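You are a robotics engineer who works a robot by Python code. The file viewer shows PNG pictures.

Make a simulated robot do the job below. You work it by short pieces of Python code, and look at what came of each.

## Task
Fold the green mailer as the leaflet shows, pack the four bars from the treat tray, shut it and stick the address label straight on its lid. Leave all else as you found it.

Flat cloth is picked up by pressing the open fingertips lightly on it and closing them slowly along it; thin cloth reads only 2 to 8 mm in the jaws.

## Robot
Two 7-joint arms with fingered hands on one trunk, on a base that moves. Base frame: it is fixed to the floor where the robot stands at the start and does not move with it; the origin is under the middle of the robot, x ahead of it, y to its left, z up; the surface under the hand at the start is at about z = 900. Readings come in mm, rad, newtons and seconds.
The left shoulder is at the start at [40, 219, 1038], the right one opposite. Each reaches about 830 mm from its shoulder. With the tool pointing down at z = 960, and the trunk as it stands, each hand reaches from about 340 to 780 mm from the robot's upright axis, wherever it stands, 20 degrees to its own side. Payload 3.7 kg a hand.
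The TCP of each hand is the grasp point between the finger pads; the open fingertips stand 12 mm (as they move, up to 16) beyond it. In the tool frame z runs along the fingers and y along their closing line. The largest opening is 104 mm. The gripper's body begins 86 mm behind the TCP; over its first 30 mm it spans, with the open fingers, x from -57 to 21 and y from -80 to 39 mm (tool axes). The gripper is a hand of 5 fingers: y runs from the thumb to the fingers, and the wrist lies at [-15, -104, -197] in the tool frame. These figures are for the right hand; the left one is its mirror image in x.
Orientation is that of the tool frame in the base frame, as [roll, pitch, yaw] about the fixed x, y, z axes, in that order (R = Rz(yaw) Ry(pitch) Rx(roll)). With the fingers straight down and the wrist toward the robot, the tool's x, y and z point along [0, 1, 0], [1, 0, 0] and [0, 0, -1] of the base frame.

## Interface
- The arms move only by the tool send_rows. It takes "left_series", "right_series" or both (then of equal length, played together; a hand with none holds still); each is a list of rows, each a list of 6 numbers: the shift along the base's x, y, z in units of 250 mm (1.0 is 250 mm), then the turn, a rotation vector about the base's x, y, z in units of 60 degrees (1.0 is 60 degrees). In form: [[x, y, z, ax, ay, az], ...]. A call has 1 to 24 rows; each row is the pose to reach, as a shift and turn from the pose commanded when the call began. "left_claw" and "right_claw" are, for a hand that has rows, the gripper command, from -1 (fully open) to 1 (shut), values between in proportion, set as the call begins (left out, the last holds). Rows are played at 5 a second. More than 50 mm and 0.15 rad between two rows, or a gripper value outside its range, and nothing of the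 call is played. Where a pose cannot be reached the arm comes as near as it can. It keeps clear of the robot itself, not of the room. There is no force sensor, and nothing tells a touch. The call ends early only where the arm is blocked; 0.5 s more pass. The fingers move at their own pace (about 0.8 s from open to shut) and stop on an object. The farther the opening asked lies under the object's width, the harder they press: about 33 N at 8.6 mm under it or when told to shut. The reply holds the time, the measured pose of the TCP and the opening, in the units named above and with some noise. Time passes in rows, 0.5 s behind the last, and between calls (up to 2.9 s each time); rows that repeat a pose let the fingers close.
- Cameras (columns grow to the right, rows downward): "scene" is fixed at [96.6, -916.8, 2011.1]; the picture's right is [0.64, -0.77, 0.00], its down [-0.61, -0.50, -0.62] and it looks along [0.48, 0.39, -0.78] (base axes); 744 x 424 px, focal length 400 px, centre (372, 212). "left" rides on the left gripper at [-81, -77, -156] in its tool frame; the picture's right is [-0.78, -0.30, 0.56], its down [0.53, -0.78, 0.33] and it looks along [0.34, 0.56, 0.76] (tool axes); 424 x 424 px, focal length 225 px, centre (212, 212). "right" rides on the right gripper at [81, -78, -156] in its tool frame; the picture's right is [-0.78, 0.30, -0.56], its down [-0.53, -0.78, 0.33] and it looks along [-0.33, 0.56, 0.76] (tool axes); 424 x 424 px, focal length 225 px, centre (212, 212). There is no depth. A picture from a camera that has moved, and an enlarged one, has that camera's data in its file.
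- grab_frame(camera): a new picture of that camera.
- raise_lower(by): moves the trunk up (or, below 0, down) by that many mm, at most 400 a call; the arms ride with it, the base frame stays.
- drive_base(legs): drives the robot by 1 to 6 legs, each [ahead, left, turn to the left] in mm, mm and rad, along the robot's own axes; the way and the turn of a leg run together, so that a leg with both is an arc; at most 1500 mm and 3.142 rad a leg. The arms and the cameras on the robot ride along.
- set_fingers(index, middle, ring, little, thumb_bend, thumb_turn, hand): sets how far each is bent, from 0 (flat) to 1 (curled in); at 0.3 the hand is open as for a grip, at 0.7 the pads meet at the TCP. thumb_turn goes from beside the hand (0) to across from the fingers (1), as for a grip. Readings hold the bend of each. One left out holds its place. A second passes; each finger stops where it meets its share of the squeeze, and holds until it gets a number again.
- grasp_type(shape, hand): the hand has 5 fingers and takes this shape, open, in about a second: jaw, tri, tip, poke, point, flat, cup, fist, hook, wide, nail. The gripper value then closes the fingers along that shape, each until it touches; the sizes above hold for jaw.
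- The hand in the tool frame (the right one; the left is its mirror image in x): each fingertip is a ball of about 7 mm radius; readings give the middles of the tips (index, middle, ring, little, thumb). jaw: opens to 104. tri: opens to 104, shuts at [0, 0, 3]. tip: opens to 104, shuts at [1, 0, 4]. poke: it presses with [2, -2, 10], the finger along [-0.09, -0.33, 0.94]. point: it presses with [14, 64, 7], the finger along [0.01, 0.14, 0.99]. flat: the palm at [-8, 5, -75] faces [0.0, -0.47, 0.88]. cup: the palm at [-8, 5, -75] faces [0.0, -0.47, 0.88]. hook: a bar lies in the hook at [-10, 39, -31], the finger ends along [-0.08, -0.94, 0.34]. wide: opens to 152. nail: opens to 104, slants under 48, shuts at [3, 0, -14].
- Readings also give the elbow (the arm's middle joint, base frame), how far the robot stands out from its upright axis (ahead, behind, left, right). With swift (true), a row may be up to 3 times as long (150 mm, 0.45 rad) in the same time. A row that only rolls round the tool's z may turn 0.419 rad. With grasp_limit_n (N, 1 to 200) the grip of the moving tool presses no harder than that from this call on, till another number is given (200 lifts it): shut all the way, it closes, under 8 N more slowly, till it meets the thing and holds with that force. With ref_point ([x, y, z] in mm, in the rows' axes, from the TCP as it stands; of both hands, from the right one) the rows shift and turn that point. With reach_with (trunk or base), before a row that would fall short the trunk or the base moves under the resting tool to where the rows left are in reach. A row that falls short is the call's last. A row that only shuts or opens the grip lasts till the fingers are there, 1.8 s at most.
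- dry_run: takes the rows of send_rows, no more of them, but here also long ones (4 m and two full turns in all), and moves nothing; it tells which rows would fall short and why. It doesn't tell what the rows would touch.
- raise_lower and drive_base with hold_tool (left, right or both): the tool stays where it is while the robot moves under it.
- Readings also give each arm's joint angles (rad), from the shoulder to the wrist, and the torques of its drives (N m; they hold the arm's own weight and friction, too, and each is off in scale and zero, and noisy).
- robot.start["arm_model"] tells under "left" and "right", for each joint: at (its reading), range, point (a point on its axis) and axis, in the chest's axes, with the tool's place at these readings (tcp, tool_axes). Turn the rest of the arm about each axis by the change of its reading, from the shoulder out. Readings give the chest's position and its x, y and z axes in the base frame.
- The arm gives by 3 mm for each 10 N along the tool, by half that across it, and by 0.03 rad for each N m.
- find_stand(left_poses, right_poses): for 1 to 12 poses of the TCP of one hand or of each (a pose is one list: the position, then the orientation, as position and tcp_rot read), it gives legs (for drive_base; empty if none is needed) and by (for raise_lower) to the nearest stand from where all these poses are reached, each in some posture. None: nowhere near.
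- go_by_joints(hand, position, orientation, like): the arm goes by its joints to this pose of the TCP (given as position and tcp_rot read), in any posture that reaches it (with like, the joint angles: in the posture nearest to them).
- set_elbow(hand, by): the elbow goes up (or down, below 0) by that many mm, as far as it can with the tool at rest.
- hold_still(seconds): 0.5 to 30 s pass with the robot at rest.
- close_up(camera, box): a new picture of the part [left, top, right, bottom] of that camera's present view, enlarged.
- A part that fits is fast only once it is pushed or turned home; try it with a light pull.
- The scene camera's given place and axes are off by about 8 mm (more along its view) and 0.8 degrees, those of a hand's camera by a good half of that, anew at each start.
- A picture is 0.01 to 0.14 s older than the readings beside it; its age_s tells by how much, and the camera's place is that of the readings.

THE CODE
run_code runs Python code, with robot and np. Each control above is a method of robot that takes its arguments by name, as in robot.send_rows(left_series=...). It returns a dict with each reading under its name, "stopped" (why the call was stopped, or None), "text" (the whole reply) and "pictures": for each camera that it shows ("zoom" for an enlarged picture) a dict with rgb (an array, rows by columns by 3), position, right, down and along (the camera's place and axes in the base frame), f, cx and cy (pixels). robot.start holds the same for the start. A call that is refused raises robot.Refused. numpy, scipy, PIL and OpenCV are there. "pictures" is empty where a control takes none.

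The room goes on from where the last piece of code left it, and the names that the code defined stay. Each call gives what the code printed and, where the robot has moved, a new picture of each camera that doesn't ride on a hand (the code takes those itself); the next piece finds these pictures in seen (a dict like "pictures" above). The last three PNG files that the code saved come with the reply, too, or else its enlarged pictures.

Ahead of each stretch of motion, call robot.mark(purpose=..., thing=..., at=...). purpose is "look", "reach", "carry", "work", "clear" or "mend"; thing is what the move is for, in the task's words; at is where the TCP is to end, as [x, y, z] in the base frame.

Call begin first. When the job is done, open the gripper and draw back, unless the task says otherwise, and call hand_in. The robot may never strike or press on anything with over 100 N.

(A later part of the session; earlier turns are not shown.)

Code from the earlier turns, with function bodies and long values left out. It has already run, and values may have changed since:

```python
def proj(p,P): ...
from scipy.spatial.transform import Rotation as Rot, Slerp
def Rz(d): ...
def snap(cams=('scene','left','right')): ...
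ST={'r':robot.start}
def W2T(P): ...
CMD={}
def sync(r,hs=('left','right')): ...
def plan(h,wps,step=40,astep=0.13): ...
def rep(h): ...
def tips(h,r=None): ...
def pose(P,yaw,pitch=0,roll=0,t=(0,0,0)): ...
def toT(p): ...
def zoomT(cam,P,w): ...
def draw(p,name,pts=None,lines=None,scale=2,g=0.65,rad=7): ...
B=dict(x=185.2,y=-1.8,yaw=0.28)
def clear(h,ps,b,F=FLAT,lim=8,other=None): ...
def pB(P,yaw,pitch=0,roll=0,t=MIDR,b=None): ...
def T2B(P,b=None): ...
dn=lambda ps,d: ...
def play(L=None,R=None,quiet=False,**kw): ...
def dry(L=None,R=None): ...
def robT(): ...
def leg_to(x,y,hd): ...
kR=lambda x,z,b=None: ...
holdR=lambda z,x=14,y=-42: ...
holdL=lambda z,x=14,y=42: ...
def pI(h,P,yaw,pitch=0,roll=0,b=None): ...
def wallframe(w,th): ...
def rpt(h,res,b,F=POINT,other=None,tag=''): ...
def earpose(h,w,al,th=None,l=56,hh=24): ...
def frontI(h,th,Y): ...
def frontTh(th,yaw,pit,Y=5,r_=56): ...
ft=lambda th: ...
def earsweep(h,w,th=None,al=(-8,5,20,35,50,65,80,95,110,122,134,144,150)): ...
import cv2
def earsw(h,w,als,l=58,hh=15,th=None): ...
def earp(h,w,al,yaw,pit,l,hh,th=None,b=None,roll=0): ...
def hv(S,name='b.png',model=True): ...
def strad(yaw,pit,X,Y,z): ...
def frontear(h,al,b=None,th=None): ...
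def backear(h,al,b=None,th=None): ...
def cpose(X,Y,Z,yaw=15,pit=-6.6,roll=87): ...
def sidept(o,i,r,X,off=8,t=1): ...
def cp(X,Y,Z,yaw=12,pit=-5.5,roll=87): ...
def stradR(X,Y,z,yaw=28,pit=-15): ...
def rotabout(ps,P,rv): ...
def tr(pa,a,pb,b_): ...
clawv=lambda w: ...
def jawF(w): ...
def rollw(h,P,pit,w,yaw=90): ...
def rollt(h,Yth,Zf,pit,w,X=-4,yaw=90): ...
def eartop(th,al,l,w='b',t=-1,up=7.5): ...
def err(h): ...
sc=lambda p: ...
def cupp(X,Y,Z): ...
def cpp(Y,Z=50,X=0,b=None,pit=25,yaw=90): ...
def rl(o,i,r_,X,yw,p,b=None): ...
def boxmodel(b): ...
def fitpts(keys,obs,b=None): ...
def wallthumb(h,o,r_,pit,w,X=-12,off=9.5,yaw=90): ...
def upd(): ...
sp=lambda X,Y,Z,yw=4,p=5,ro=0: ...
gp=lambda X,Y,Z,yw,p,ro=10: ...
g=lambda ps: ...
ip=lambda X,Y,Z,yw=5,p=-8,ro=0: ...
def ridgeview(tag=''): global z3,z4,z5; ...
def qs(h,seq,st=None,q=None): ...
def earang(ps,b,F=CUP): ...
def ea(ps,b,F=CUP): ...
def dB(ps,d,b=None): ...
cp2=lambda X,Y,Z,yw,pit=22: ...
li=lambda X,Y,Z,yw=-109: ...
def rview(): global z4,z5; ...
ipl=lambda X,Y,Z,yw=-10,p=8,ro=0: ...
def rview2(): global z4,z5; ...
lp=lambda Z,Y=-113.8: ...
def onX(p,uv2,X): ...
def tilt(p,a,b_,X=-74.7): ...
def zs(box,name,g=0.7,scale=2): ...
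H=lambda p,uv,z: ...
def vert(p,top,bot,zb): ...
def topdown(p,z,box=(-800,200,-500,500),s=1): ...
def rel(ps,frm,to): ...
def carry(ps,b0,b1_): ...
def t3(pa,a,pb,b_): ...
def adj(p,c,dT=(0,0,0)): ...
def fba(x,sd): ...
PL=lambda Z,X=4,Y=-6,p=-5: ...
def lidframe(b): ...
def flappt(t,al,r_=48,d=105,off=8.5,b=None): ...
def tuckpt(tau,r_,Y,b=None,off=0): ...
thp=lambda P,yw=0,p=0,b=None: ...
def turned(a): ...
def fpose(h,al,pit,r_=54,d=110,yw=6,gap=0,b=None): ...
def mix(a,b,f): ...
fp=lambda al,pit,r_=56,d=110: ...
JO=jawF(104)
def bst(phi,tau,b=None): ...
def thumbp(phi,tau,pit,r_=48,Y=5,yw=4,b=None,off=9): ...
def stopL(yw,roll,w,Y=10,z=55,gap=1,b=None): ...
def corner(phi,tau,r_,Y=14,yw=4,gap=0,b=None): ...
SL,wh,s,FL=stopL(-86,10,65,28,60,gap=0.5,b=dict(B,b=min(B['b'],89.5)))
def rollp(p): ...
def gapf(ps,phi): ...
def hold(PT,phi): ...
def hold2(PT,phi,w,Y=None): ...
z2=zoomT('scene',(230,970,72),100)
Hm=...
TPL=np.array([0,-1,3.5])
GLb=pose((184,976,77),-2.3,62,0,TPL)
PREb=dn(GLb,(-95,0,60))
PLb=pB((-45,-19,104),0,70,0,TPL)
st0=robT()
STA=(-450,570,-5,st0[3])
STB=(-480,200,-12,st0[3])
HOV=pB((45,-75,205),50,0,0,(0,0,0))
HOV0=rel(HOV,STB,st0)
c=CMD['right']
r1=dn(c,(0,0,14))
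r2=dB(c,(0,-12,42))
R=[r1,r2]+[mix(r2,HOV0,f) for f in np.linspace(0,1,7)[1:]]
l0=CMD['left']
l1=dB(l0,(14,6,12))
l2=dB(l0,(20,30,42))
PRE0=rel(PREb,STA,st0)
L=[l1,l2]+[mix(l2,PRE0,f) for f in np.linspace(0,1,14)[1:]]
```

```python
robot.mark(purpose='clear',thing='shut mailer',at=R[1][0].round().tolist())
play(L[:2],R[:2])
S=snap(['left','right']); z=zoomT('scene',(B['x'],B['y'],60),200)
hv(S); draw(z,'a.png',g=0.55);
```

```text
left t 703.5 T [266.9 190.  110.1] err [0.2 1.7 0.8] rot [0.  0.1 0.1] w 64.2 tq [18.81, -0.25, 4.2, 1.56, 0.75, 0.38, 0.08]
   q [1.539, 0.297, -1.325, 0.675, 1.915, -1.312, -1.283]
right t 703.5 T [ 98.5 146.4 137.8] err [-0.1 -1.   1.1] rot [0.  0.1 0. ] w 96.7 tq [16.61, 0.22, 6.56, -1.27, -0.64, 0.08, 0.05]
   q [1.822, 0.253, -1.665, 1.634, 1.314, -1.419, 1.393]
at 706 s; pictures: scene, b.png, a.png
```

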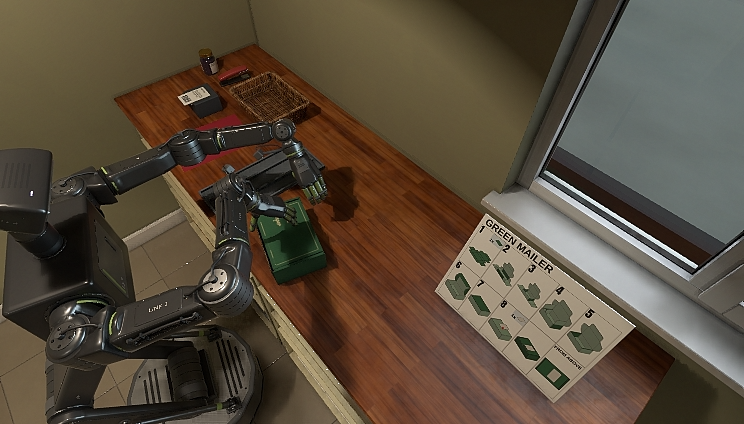

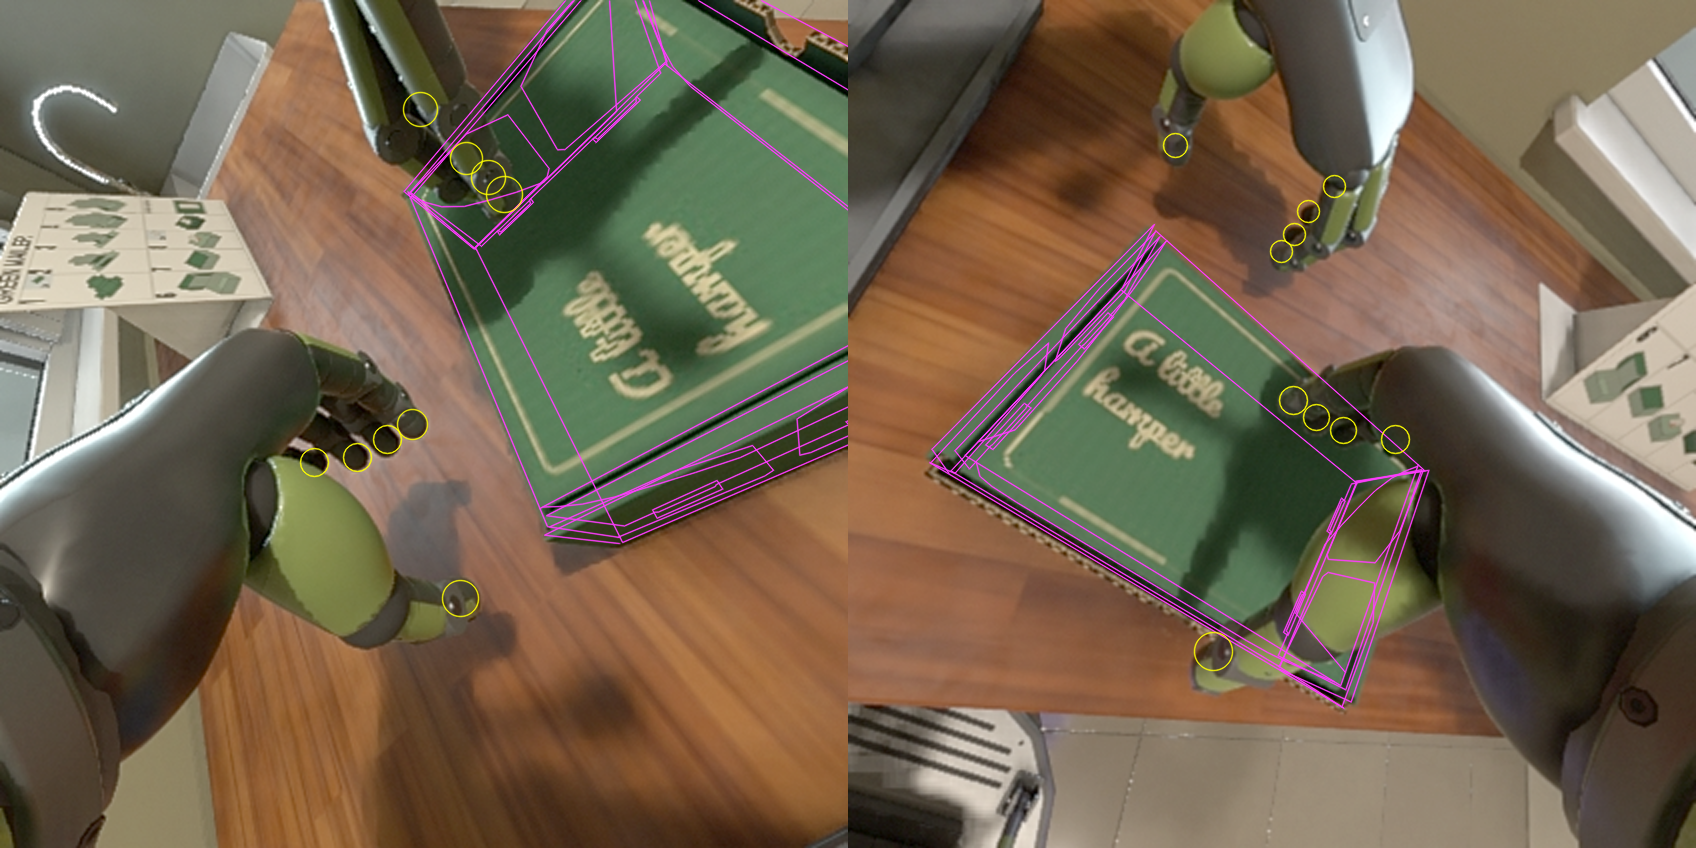

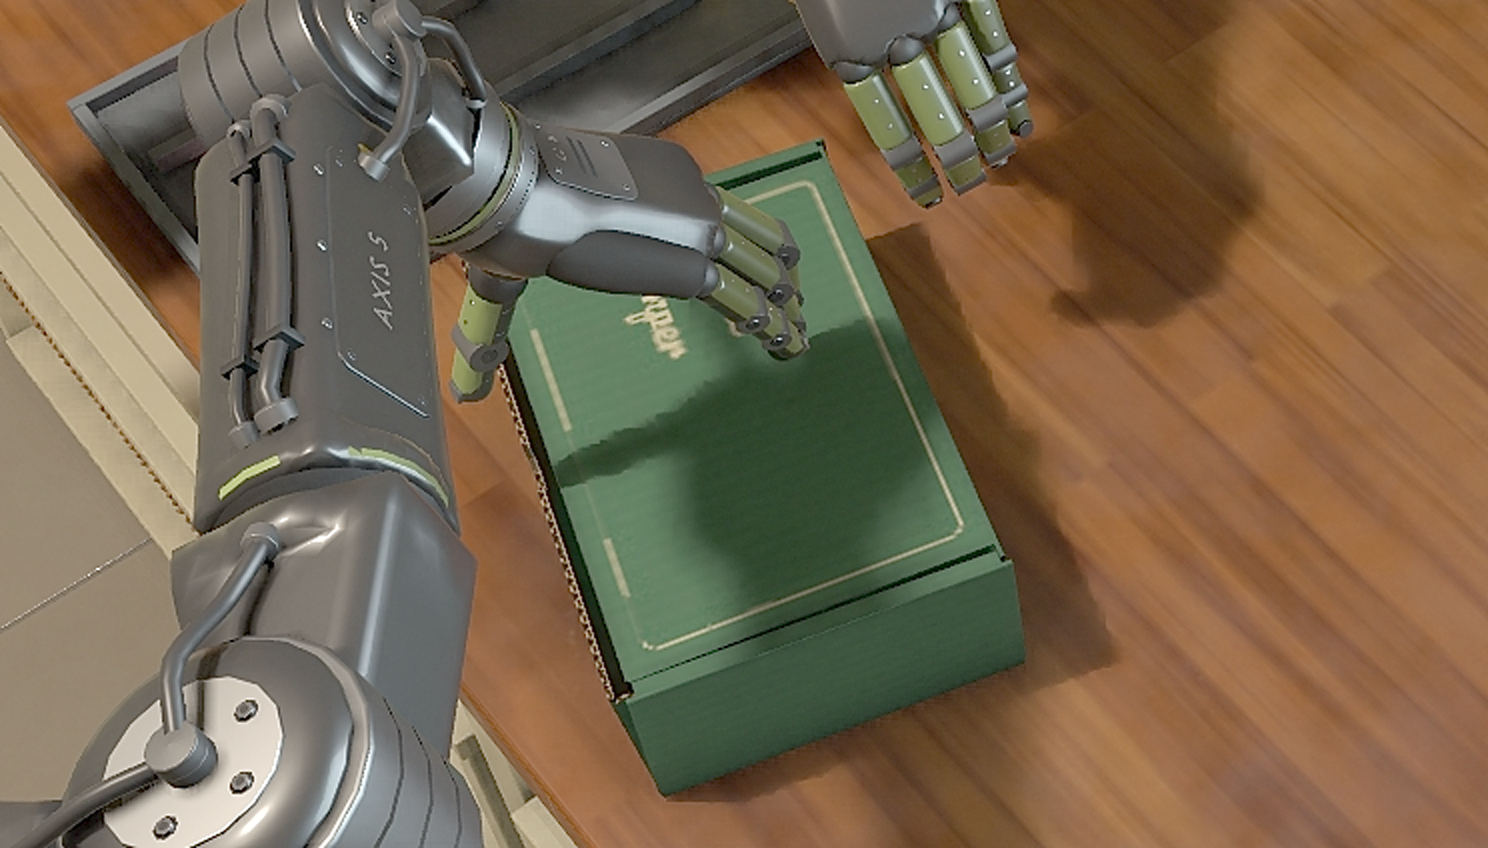

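```python
robot.mark(purpose='reach',thing='address label',at=PREb[0].round().tolist())
play(L[2:],R[2:],left_claw=clawv(36),right_claw=clawv(30))
print('elbow',W2T(np.array(ST['r']['left_elbow'])).round(),np.round(robT()))
S=snap(['left','right']); hv(S)
```

```text
left t 709.2 T [209.9 565.6 138.5] err [-0.9  2.3 -1. ] rot [ 0.1 -0.2 -0.2] w 35.3 tq [4.87, 5.21, 6.42, 0.69, -0.22, 0.91, 0.07]
   q [1.101, 1.656, -1.635, 2.002, 2.007, 0.782, -0.564]
right t 709.2 T [234.8  68.9 206.3] err [-0.2 -0.2  1.3] rot [0.1 0.1 0.2] w 29.8 tq [19.4, 0.29, 5.45, -0.45, 0.02, 0.75, -0.02]
   q [1.738, 0.208, -1.443, 0.855, 1.669, -1.159, -0.124]
elbow [-222.  765.  288.] [-389.  257.  -15.  281.]
at 709 s; pictures: scene, b.png
```

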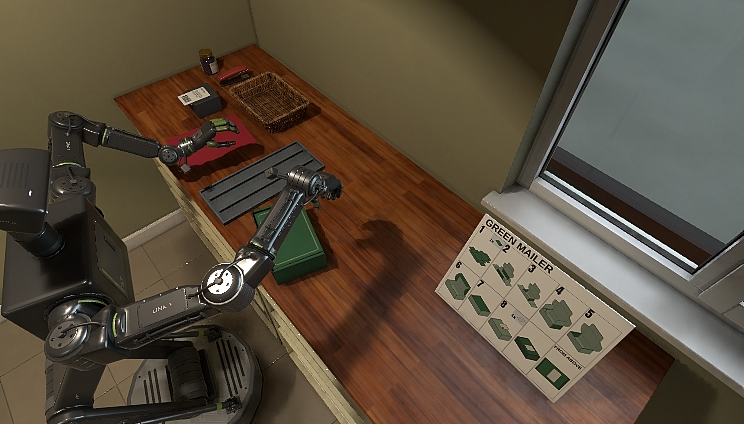

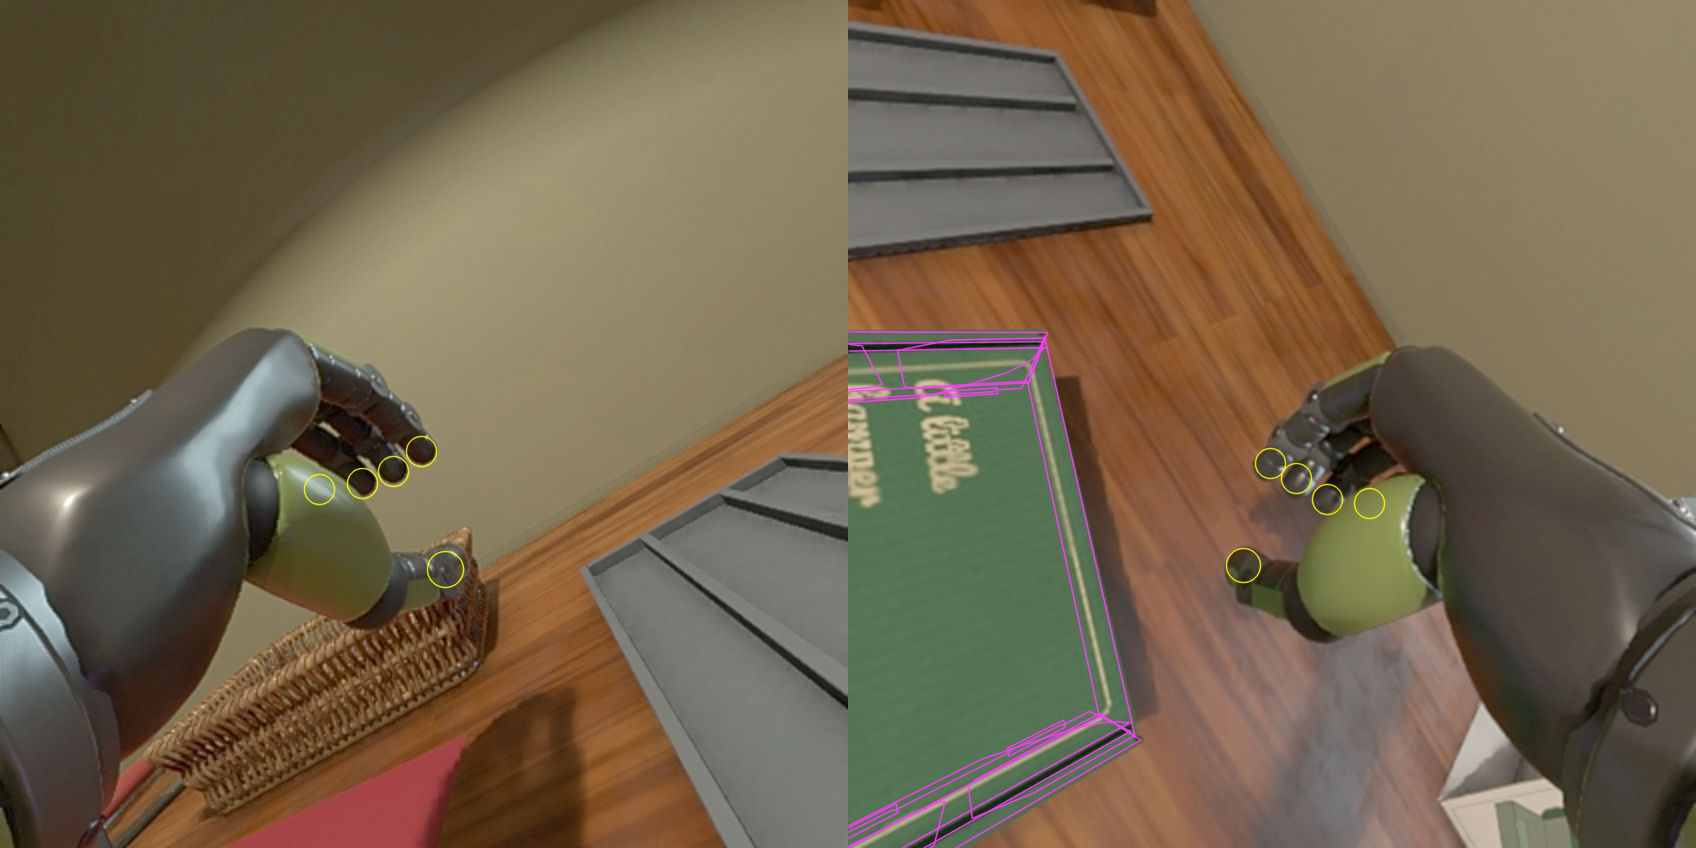

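```python
lg=leg_to(*STA[:3]); print(lg)
r=robot.drive_base(legs=[lg]); ST['r']=r; sync(r); print(r['stopped'],np.round(robT(),1)); rep('left'); rep('right')
S=snap(['left','scene']); pl1=toT(S['left'])
LBL=np.array([(174,1014,77),(288,1011,77),(284.5,935,77),(170.5,938,77)])
zl=zoomT('left',(200,976,70),170); draw(zl,'a.png',lines=[LBL],scale=2); draw(pl1,'b.png',lines=[LBL],pts=tips('left'),scale=2);
```

```text
[-114.1876155740365, 298.3551401482662, 0.17380419601914557]
None [-447.5  572.6   -5.1  280.6]
left t 712.0 T [ 90.3 979.8 137.9] err [0. 0. 0.] rot [0. 0. 0.] w 35.3 tq [5.28, 5.18, 6.57, 1.52, -0.23, 0.88, 0.1]
right t 712.0 T [198.3 494.2 203.9] err [0. 0. 0.] rot [0. 0. 0.] w 29.8 tq [19.15, 0.9, 5.83, -0.38, 0.05, 0.77, 0.03]
at 712 s; pictures: scene, a.png, b.png
```

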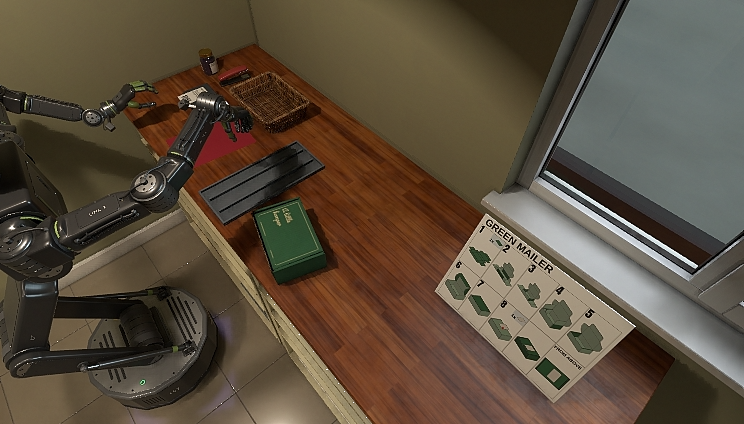

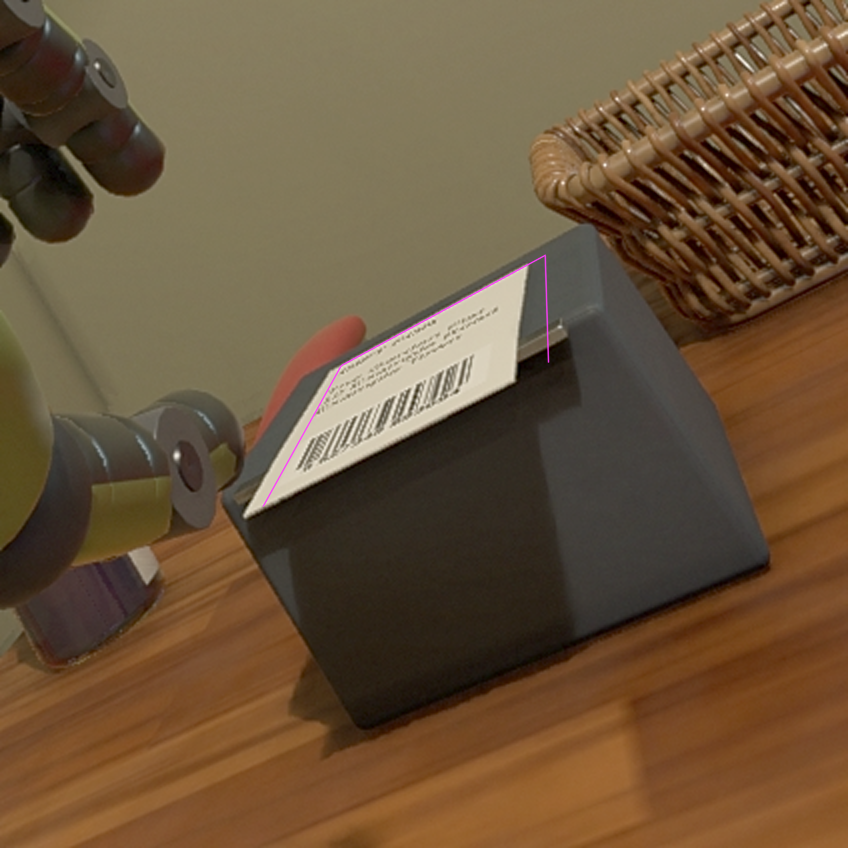

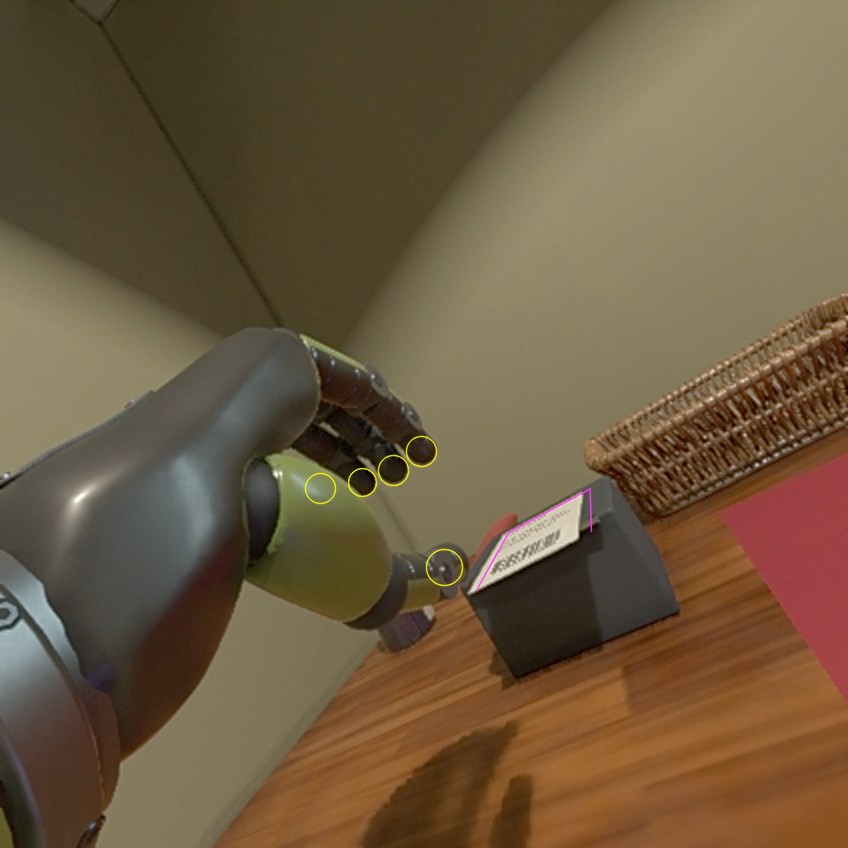

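```python
for a,b_ in zip([(245,516),(330,368),(529,264),(516,380),(768,568),(560,325)],[(478,412),(854,263),(968,388),(585,543),(815,742),(688,530)]):
    print(t3(zl,a,z2,b_))
print(H(zl,(768,568),0),H(zl,(360,730),0))
for zz in (74,76,78): print(zz,[H(zl,uv,zz)[:2].round(1).tolist() for uv in [(245,516),(330,368),(529,264),(516,380),(560,325)]])
```

```text
(array([ 174.19, 1018.97,   76.11]), [0.8, 0.8])
(array([ 287.32, 1014.14,   77.43]), [0.7, 0.7])
(array([284.57, 940.16,  76.15]), [0.8, 0.8])
(array([171.05, 945.37,  75.44]), [1.3, 1.3])
(array([204.45, 924.99,   2.44]), [1.9, 1.9])
(array([195.45, 933.15,  75.39]), [1.7, 1.7])
[213.37 926.51   0.  ] [ 220.4 1043.4    0. ]
74 [[185.1, 1024.2], [310.6, 1021.3], [300.8, 942.1], [181.2, 947.7], [207.8, 935.3]]
76 [[177.2, 1020.7], [299.0, 1017.9], [289.5, 941.1], [173.4, 946.4], [199.2, 934.4]]
78 [[169.3, 1017.3], [287.4, 1014.6], [278.1, 940.0], [165.6, 945.2], [190.6, 933.5]]
at 712 s; pictures: none, as the robot has not moved
```

```python
LE=np.array([172.6,982.,76.]); LY=-2.4
def lp(s,dy=-3,dz=0,pit=62): return pose(LE+Rz(LY)@[s,dy,dz],LY,pit,0,TPL)
L=plan('left',[lp(-50,dz=22),lp(-18,dz=2)],step=32)
if dry(L):
    robot.mark(purpose='reach',thing='address label',at=lp(14)[0].round().tolist())
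    play(L)
    print('elbow',W2T(np.array(ST['r']['left_elbow'])).round())
    LBL=np.array([(174.2,1019,76),(287.3,1015,76),(284.3,940.2,76),(171,945,76),(174.2,1019,76)])
    zl2=zoomT('left',(180,980,76),200); draw(zl2,'a.png',lines=[LBL],pts=tips('left'),scale=2); draw(zl2,'b.png',scale=2)
    zs_=zoomT('scene',(170,980,76),110); draw(zs_,'c.png',lines=[LBL],pts=tips('left'),scale=2); print(tips('left').round(1))
```

```text
every row is in reach
left t 713.2 T [152.3 978.3  81.6] err [ 0.4 -1.6  1.1] rot [ 0.   0.  -0.1] w 35.3 tq [7.72, 6.3, 6.18, 0.79, -0.19, 1.09, 0.05]
   q [1.051, 1.407, -1.644, 1.7, 1.934, 0.819, -0.461]
elbow [-305. 1087.  247.]
[[ 167.2  971.8  102.1]
 [ 167.8  988.7  101.9]
 [ 166.  1004.7  105.2]
 [ 156.6 1019.8  112.8]
 [ 141.5  979.7   57.1]]
at 713 s; pictures: scene, a.png, b.png, c.png
```

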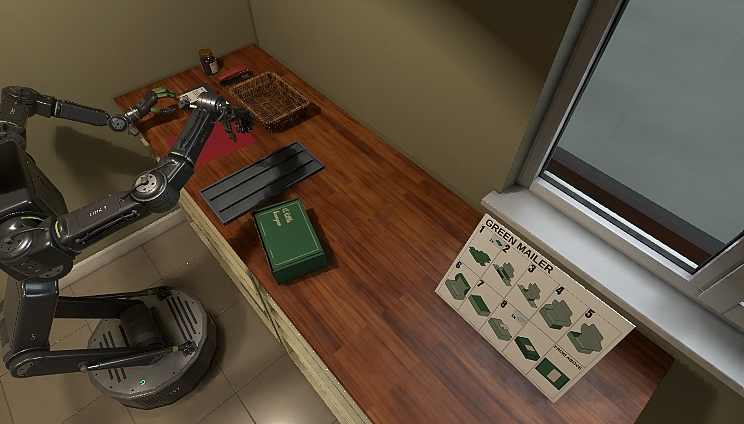

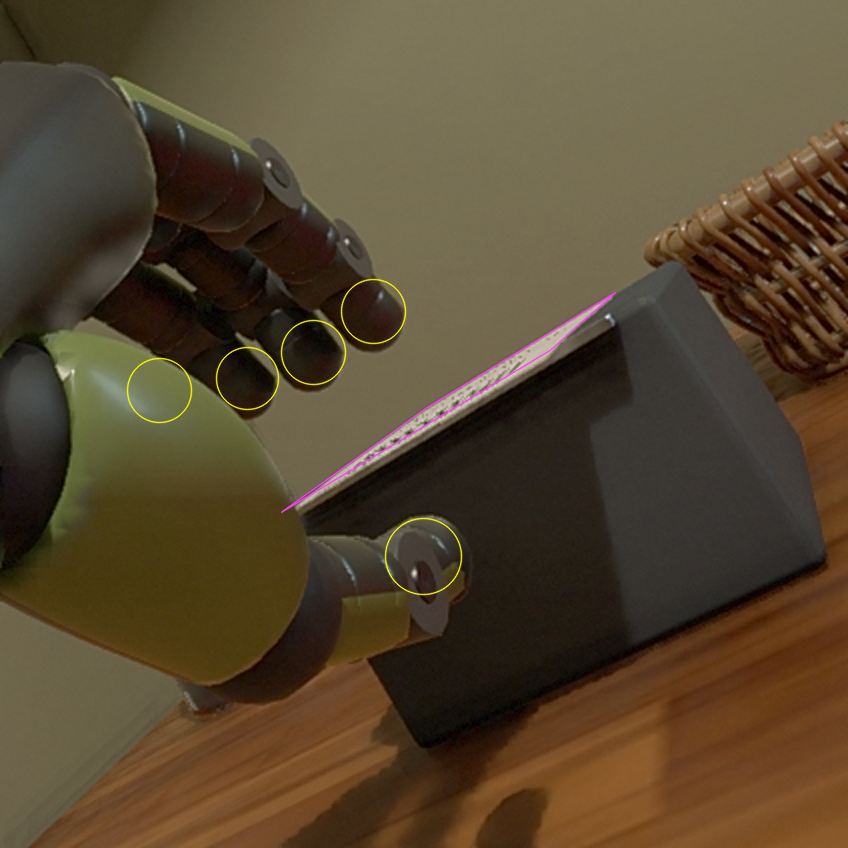

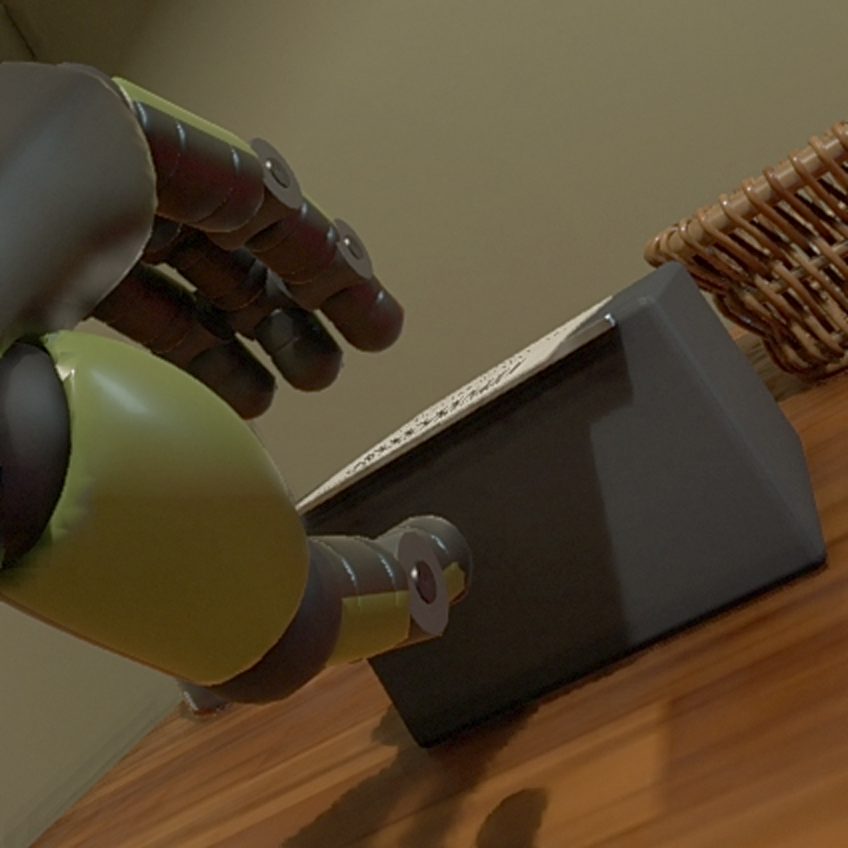

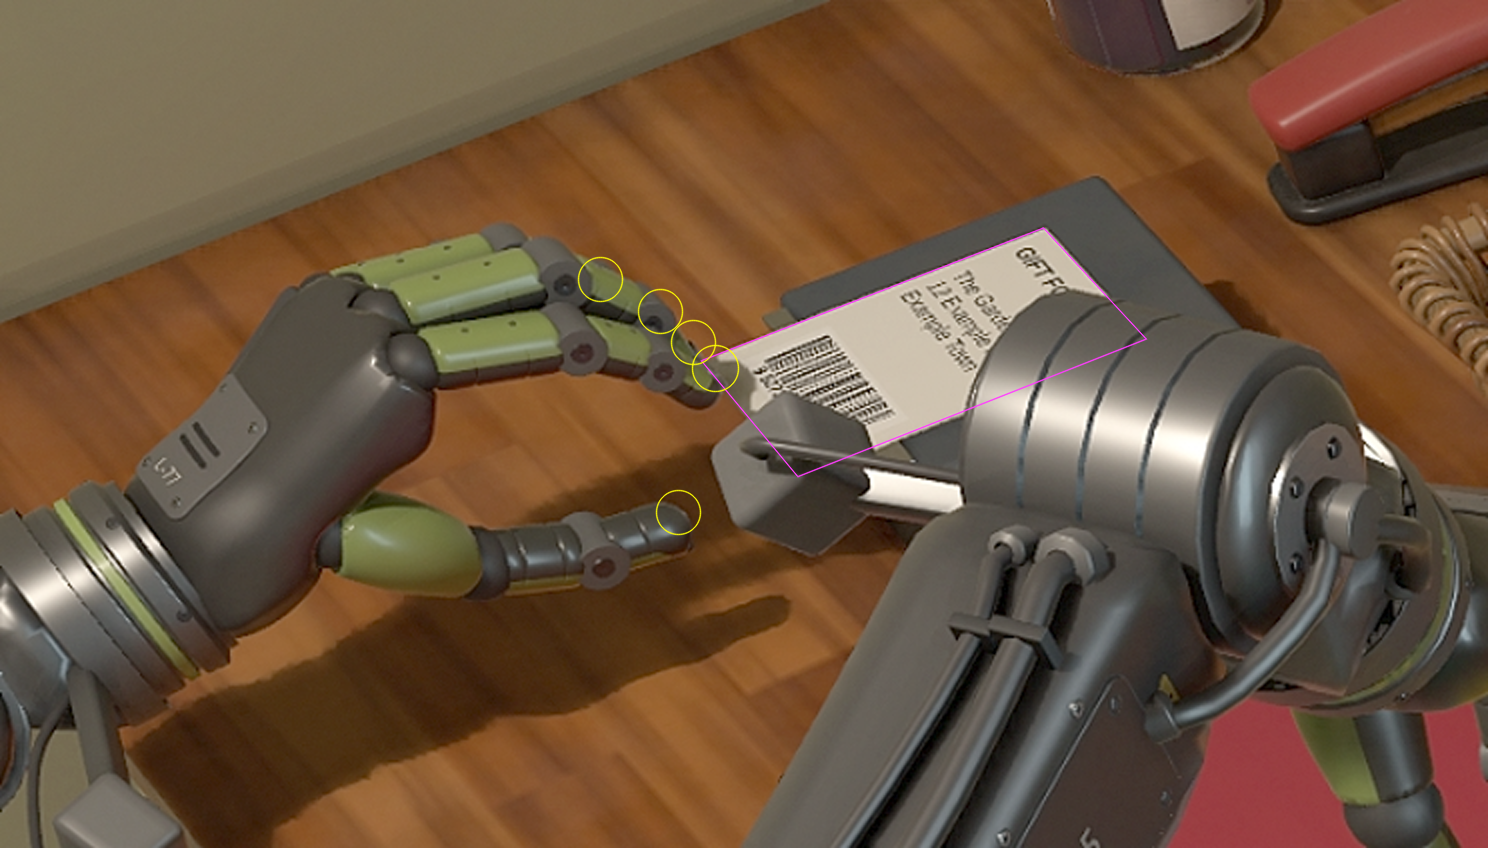

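```python
zl3=zoomT('left',(180,945,76),75); draw(zl3,'a.png',scale=2,g=0.8)
for nm,a,b_ in [('lip',(560,325),(606,314)),('br',(529,264),(613,295)),('botR',(768,568),(826,563)),('botL',(360,730),(422,747))]: print(nm,t3(zl,a,zl2,b_))
zs2=zoomT('scene',tips('left')[[0,4]].mean(0),62); draw(zs2,'b.png',pts=tips('left'),scale=2)
print([ (proj(zs2,p)*2).round() for p in tips('left')[[0,4]]], zs2['f'])
```

```text
lip (array([202.99, 935.19,  75.04]), [0.4, 0.4])
br (array([292.71, 941.71,  75.38]), [0.3, 0.3])
botR (array([213.42, 926.26,   0.02]), [0.3, 0.3])
botL (array([ 216.93, 1042.18,    1.28]), [0.4, 0.4])
[array([778., 296.]), array([711., 552.])] 4802.0
at 713 s; pictures: a.png, b.png
```

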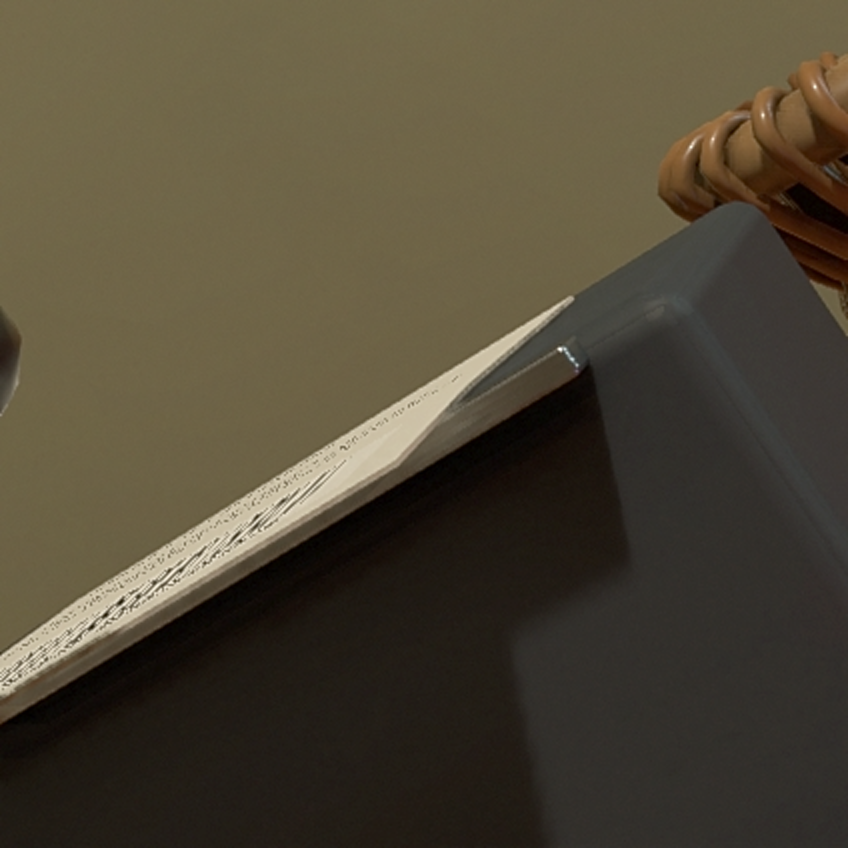

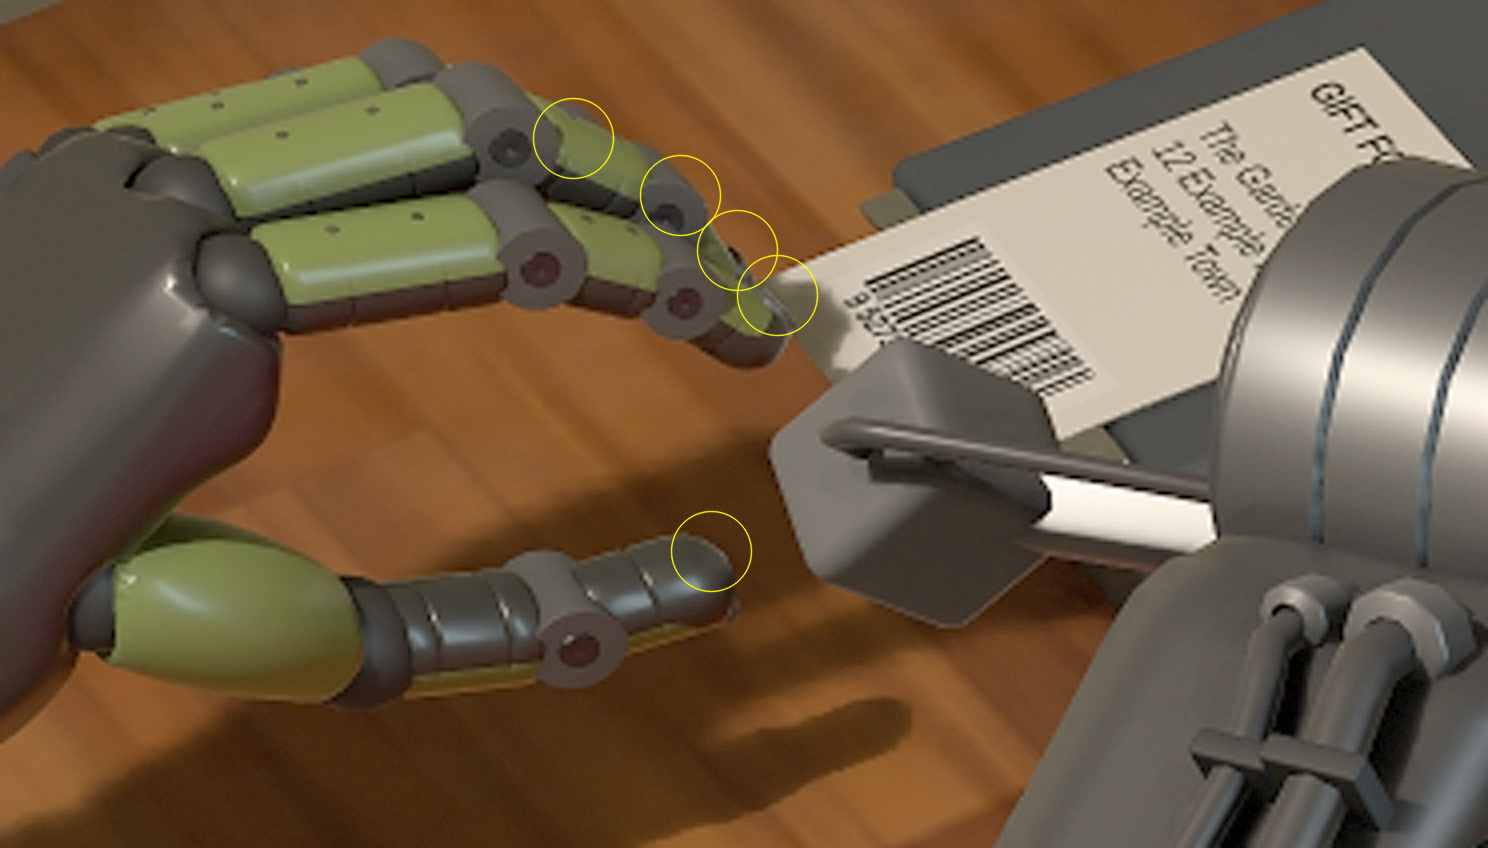

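```python
print(t3(zl,(516,380),zl3,(398,466)))
LE=np.array([180.2,984.,75.3])
L=[lp(-6,dz=0),lp(8,dz=-0.7),lp(14,dz=-0.7)]
robot.mark(purpose='reach',thing='address label',at=L[-1][0].round().tolist())
play(L,quiet=True)
play([L[-1]],left_claw=1,grasp_limit_n=20)
LBL=np.array([LE+Rz(LY)@[a,b_,0] for a,b_ in [(0,38),(113,38),(113,-38),(0,-38),(0,38)]])
zl2=zoomT('left',(200,980,76),230); draw(zl2,'a.png',lines=[LBL],pts=tips('left'),scale=2)
zs_=zoomT('scene',(190,980,76),110); draw(zs_,'c.png',scale=2); print(tips('left').round(1))
```

```text
(array([179.11, 947.9 ,  74.37]), [0.6, 0.6])
left t 716.2 T [190.3 978.5  79.3] err [-1.2 -2.   2.2] rot [ 0.1 -0.3 -0.1] w 0.0 tq [8.22, 5.06, 5.02, 0.53, -0.11, 0.26, 0.21]
   q [1.066, 1.302, -1.613, 1.548, 1.918, 0.763, -0.422]
[[ 196.9  972.3   82.9]
 [ 196.   989.    83.9]
 [ 194.4 1005.9   84.3]
 [ 183.2 1022.    87.7]
 [ 189.   978.3   72.2]]
at 716 s; pictures: scene, a.png, c.png
```

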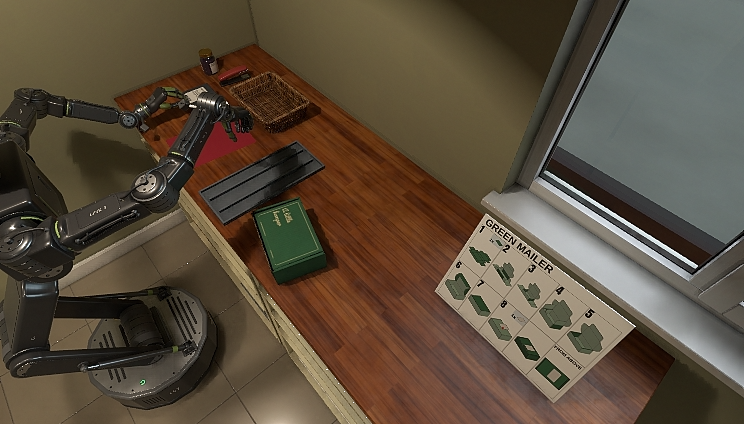

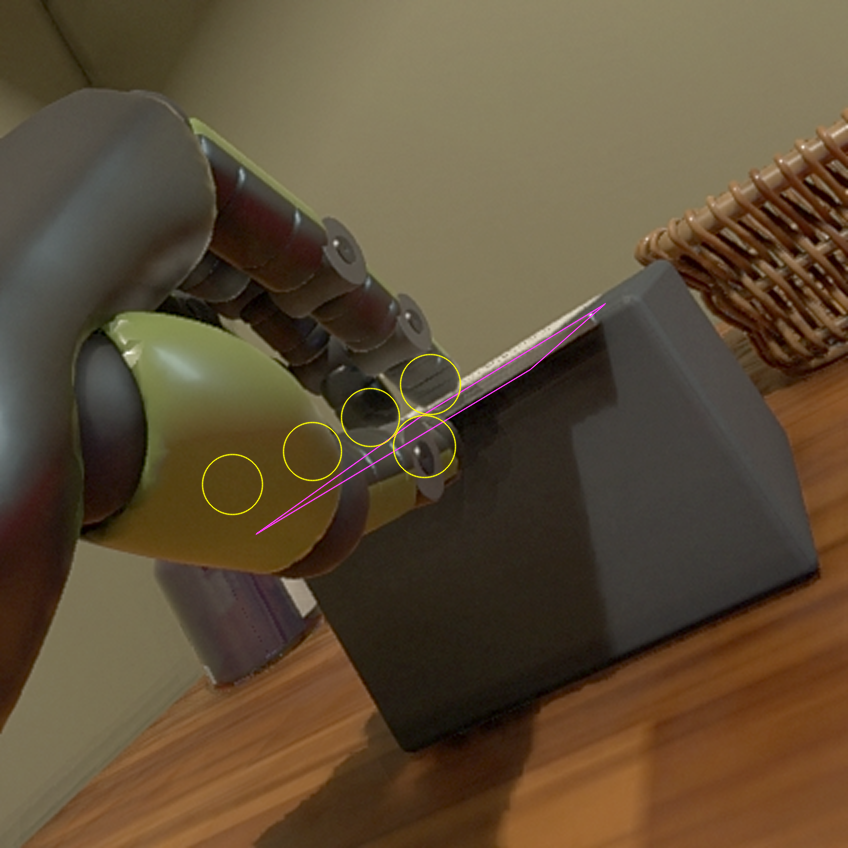

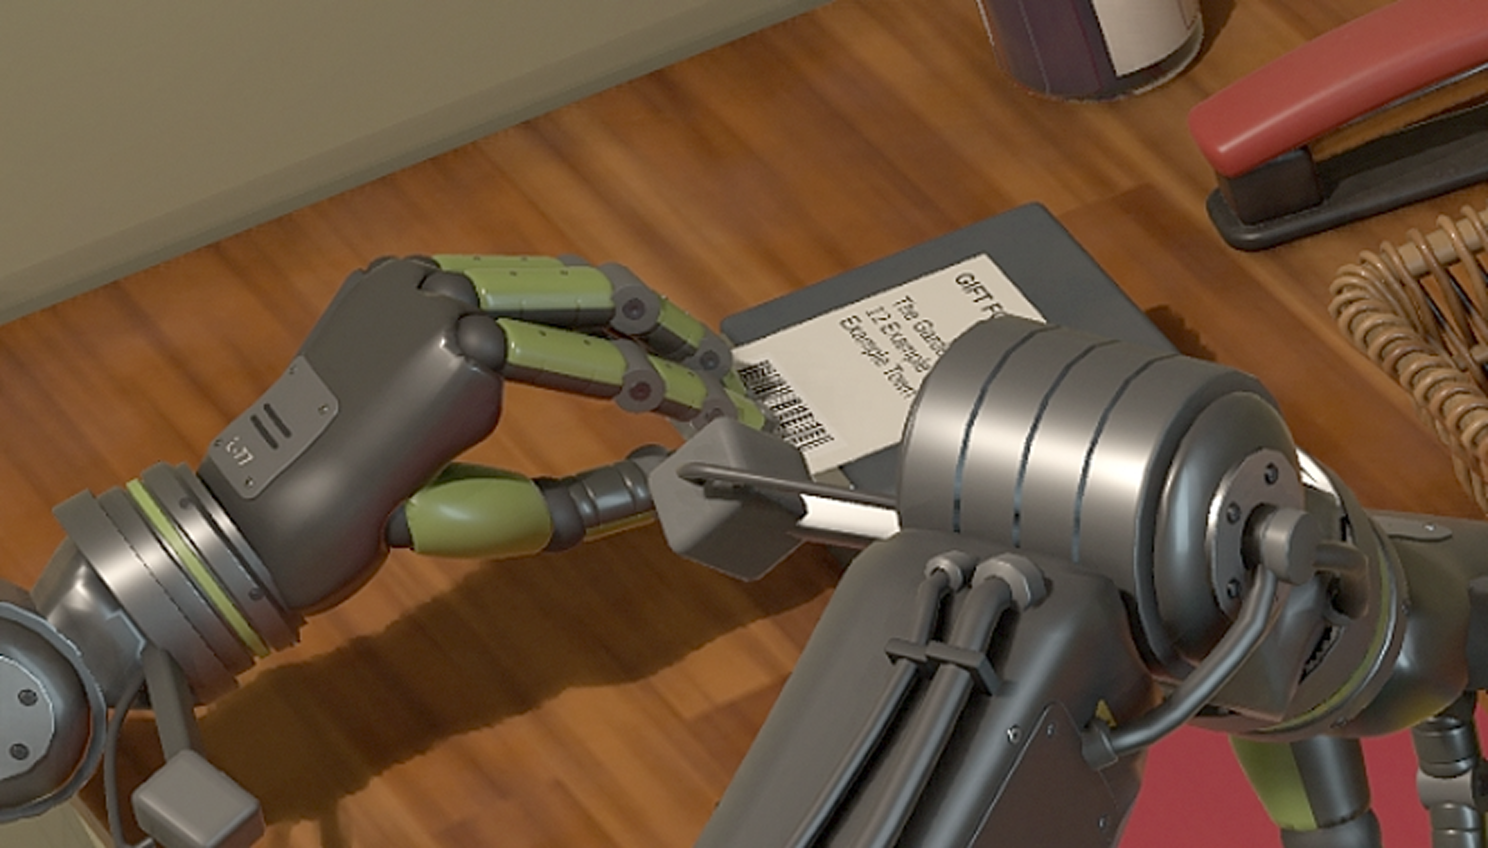

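```python
L=[lp(13,dz=7),lp(10,dz=20,pit=63),lp(2,dz=42,pit=66),lp(-14,dy=-10,dz=68,pit=69)]
robot.mark(purpose='carry',thing='address label',at=L[-1][0].round().tolist())
play(L)
S=snap(['left']); draw(toT(S['left']),'a.png',pts=tips('left'),scale=2)
zs_=zoomT('scene',(200,970,110),130); draw(zs_,'c.png',scale=2); print(tips('left').round(1))
```

```text
left t 717.6 T [161.7 973.7 147.1] err [-1.2 -1.1  1.6] rot [ 0.2  0.2 -0.2] w 0.0 tq [8.13, 5.22, 6.09, 0.67, -0.33, 0.92, 0.17]
   q [1.082, 1.429, -1.555, 1.745, 1.943, 0.82, -0.501]
[[ 166.3  964.1  147.6]
 [ 169.   983.6  152.2]
 [ 161.6 1000.7  147.6]
 [ 152.2 1016.6  152.8]
 [ 162.8  972.3  144.3]]
at 718 s; pictures: scene, a.png, c.png
```

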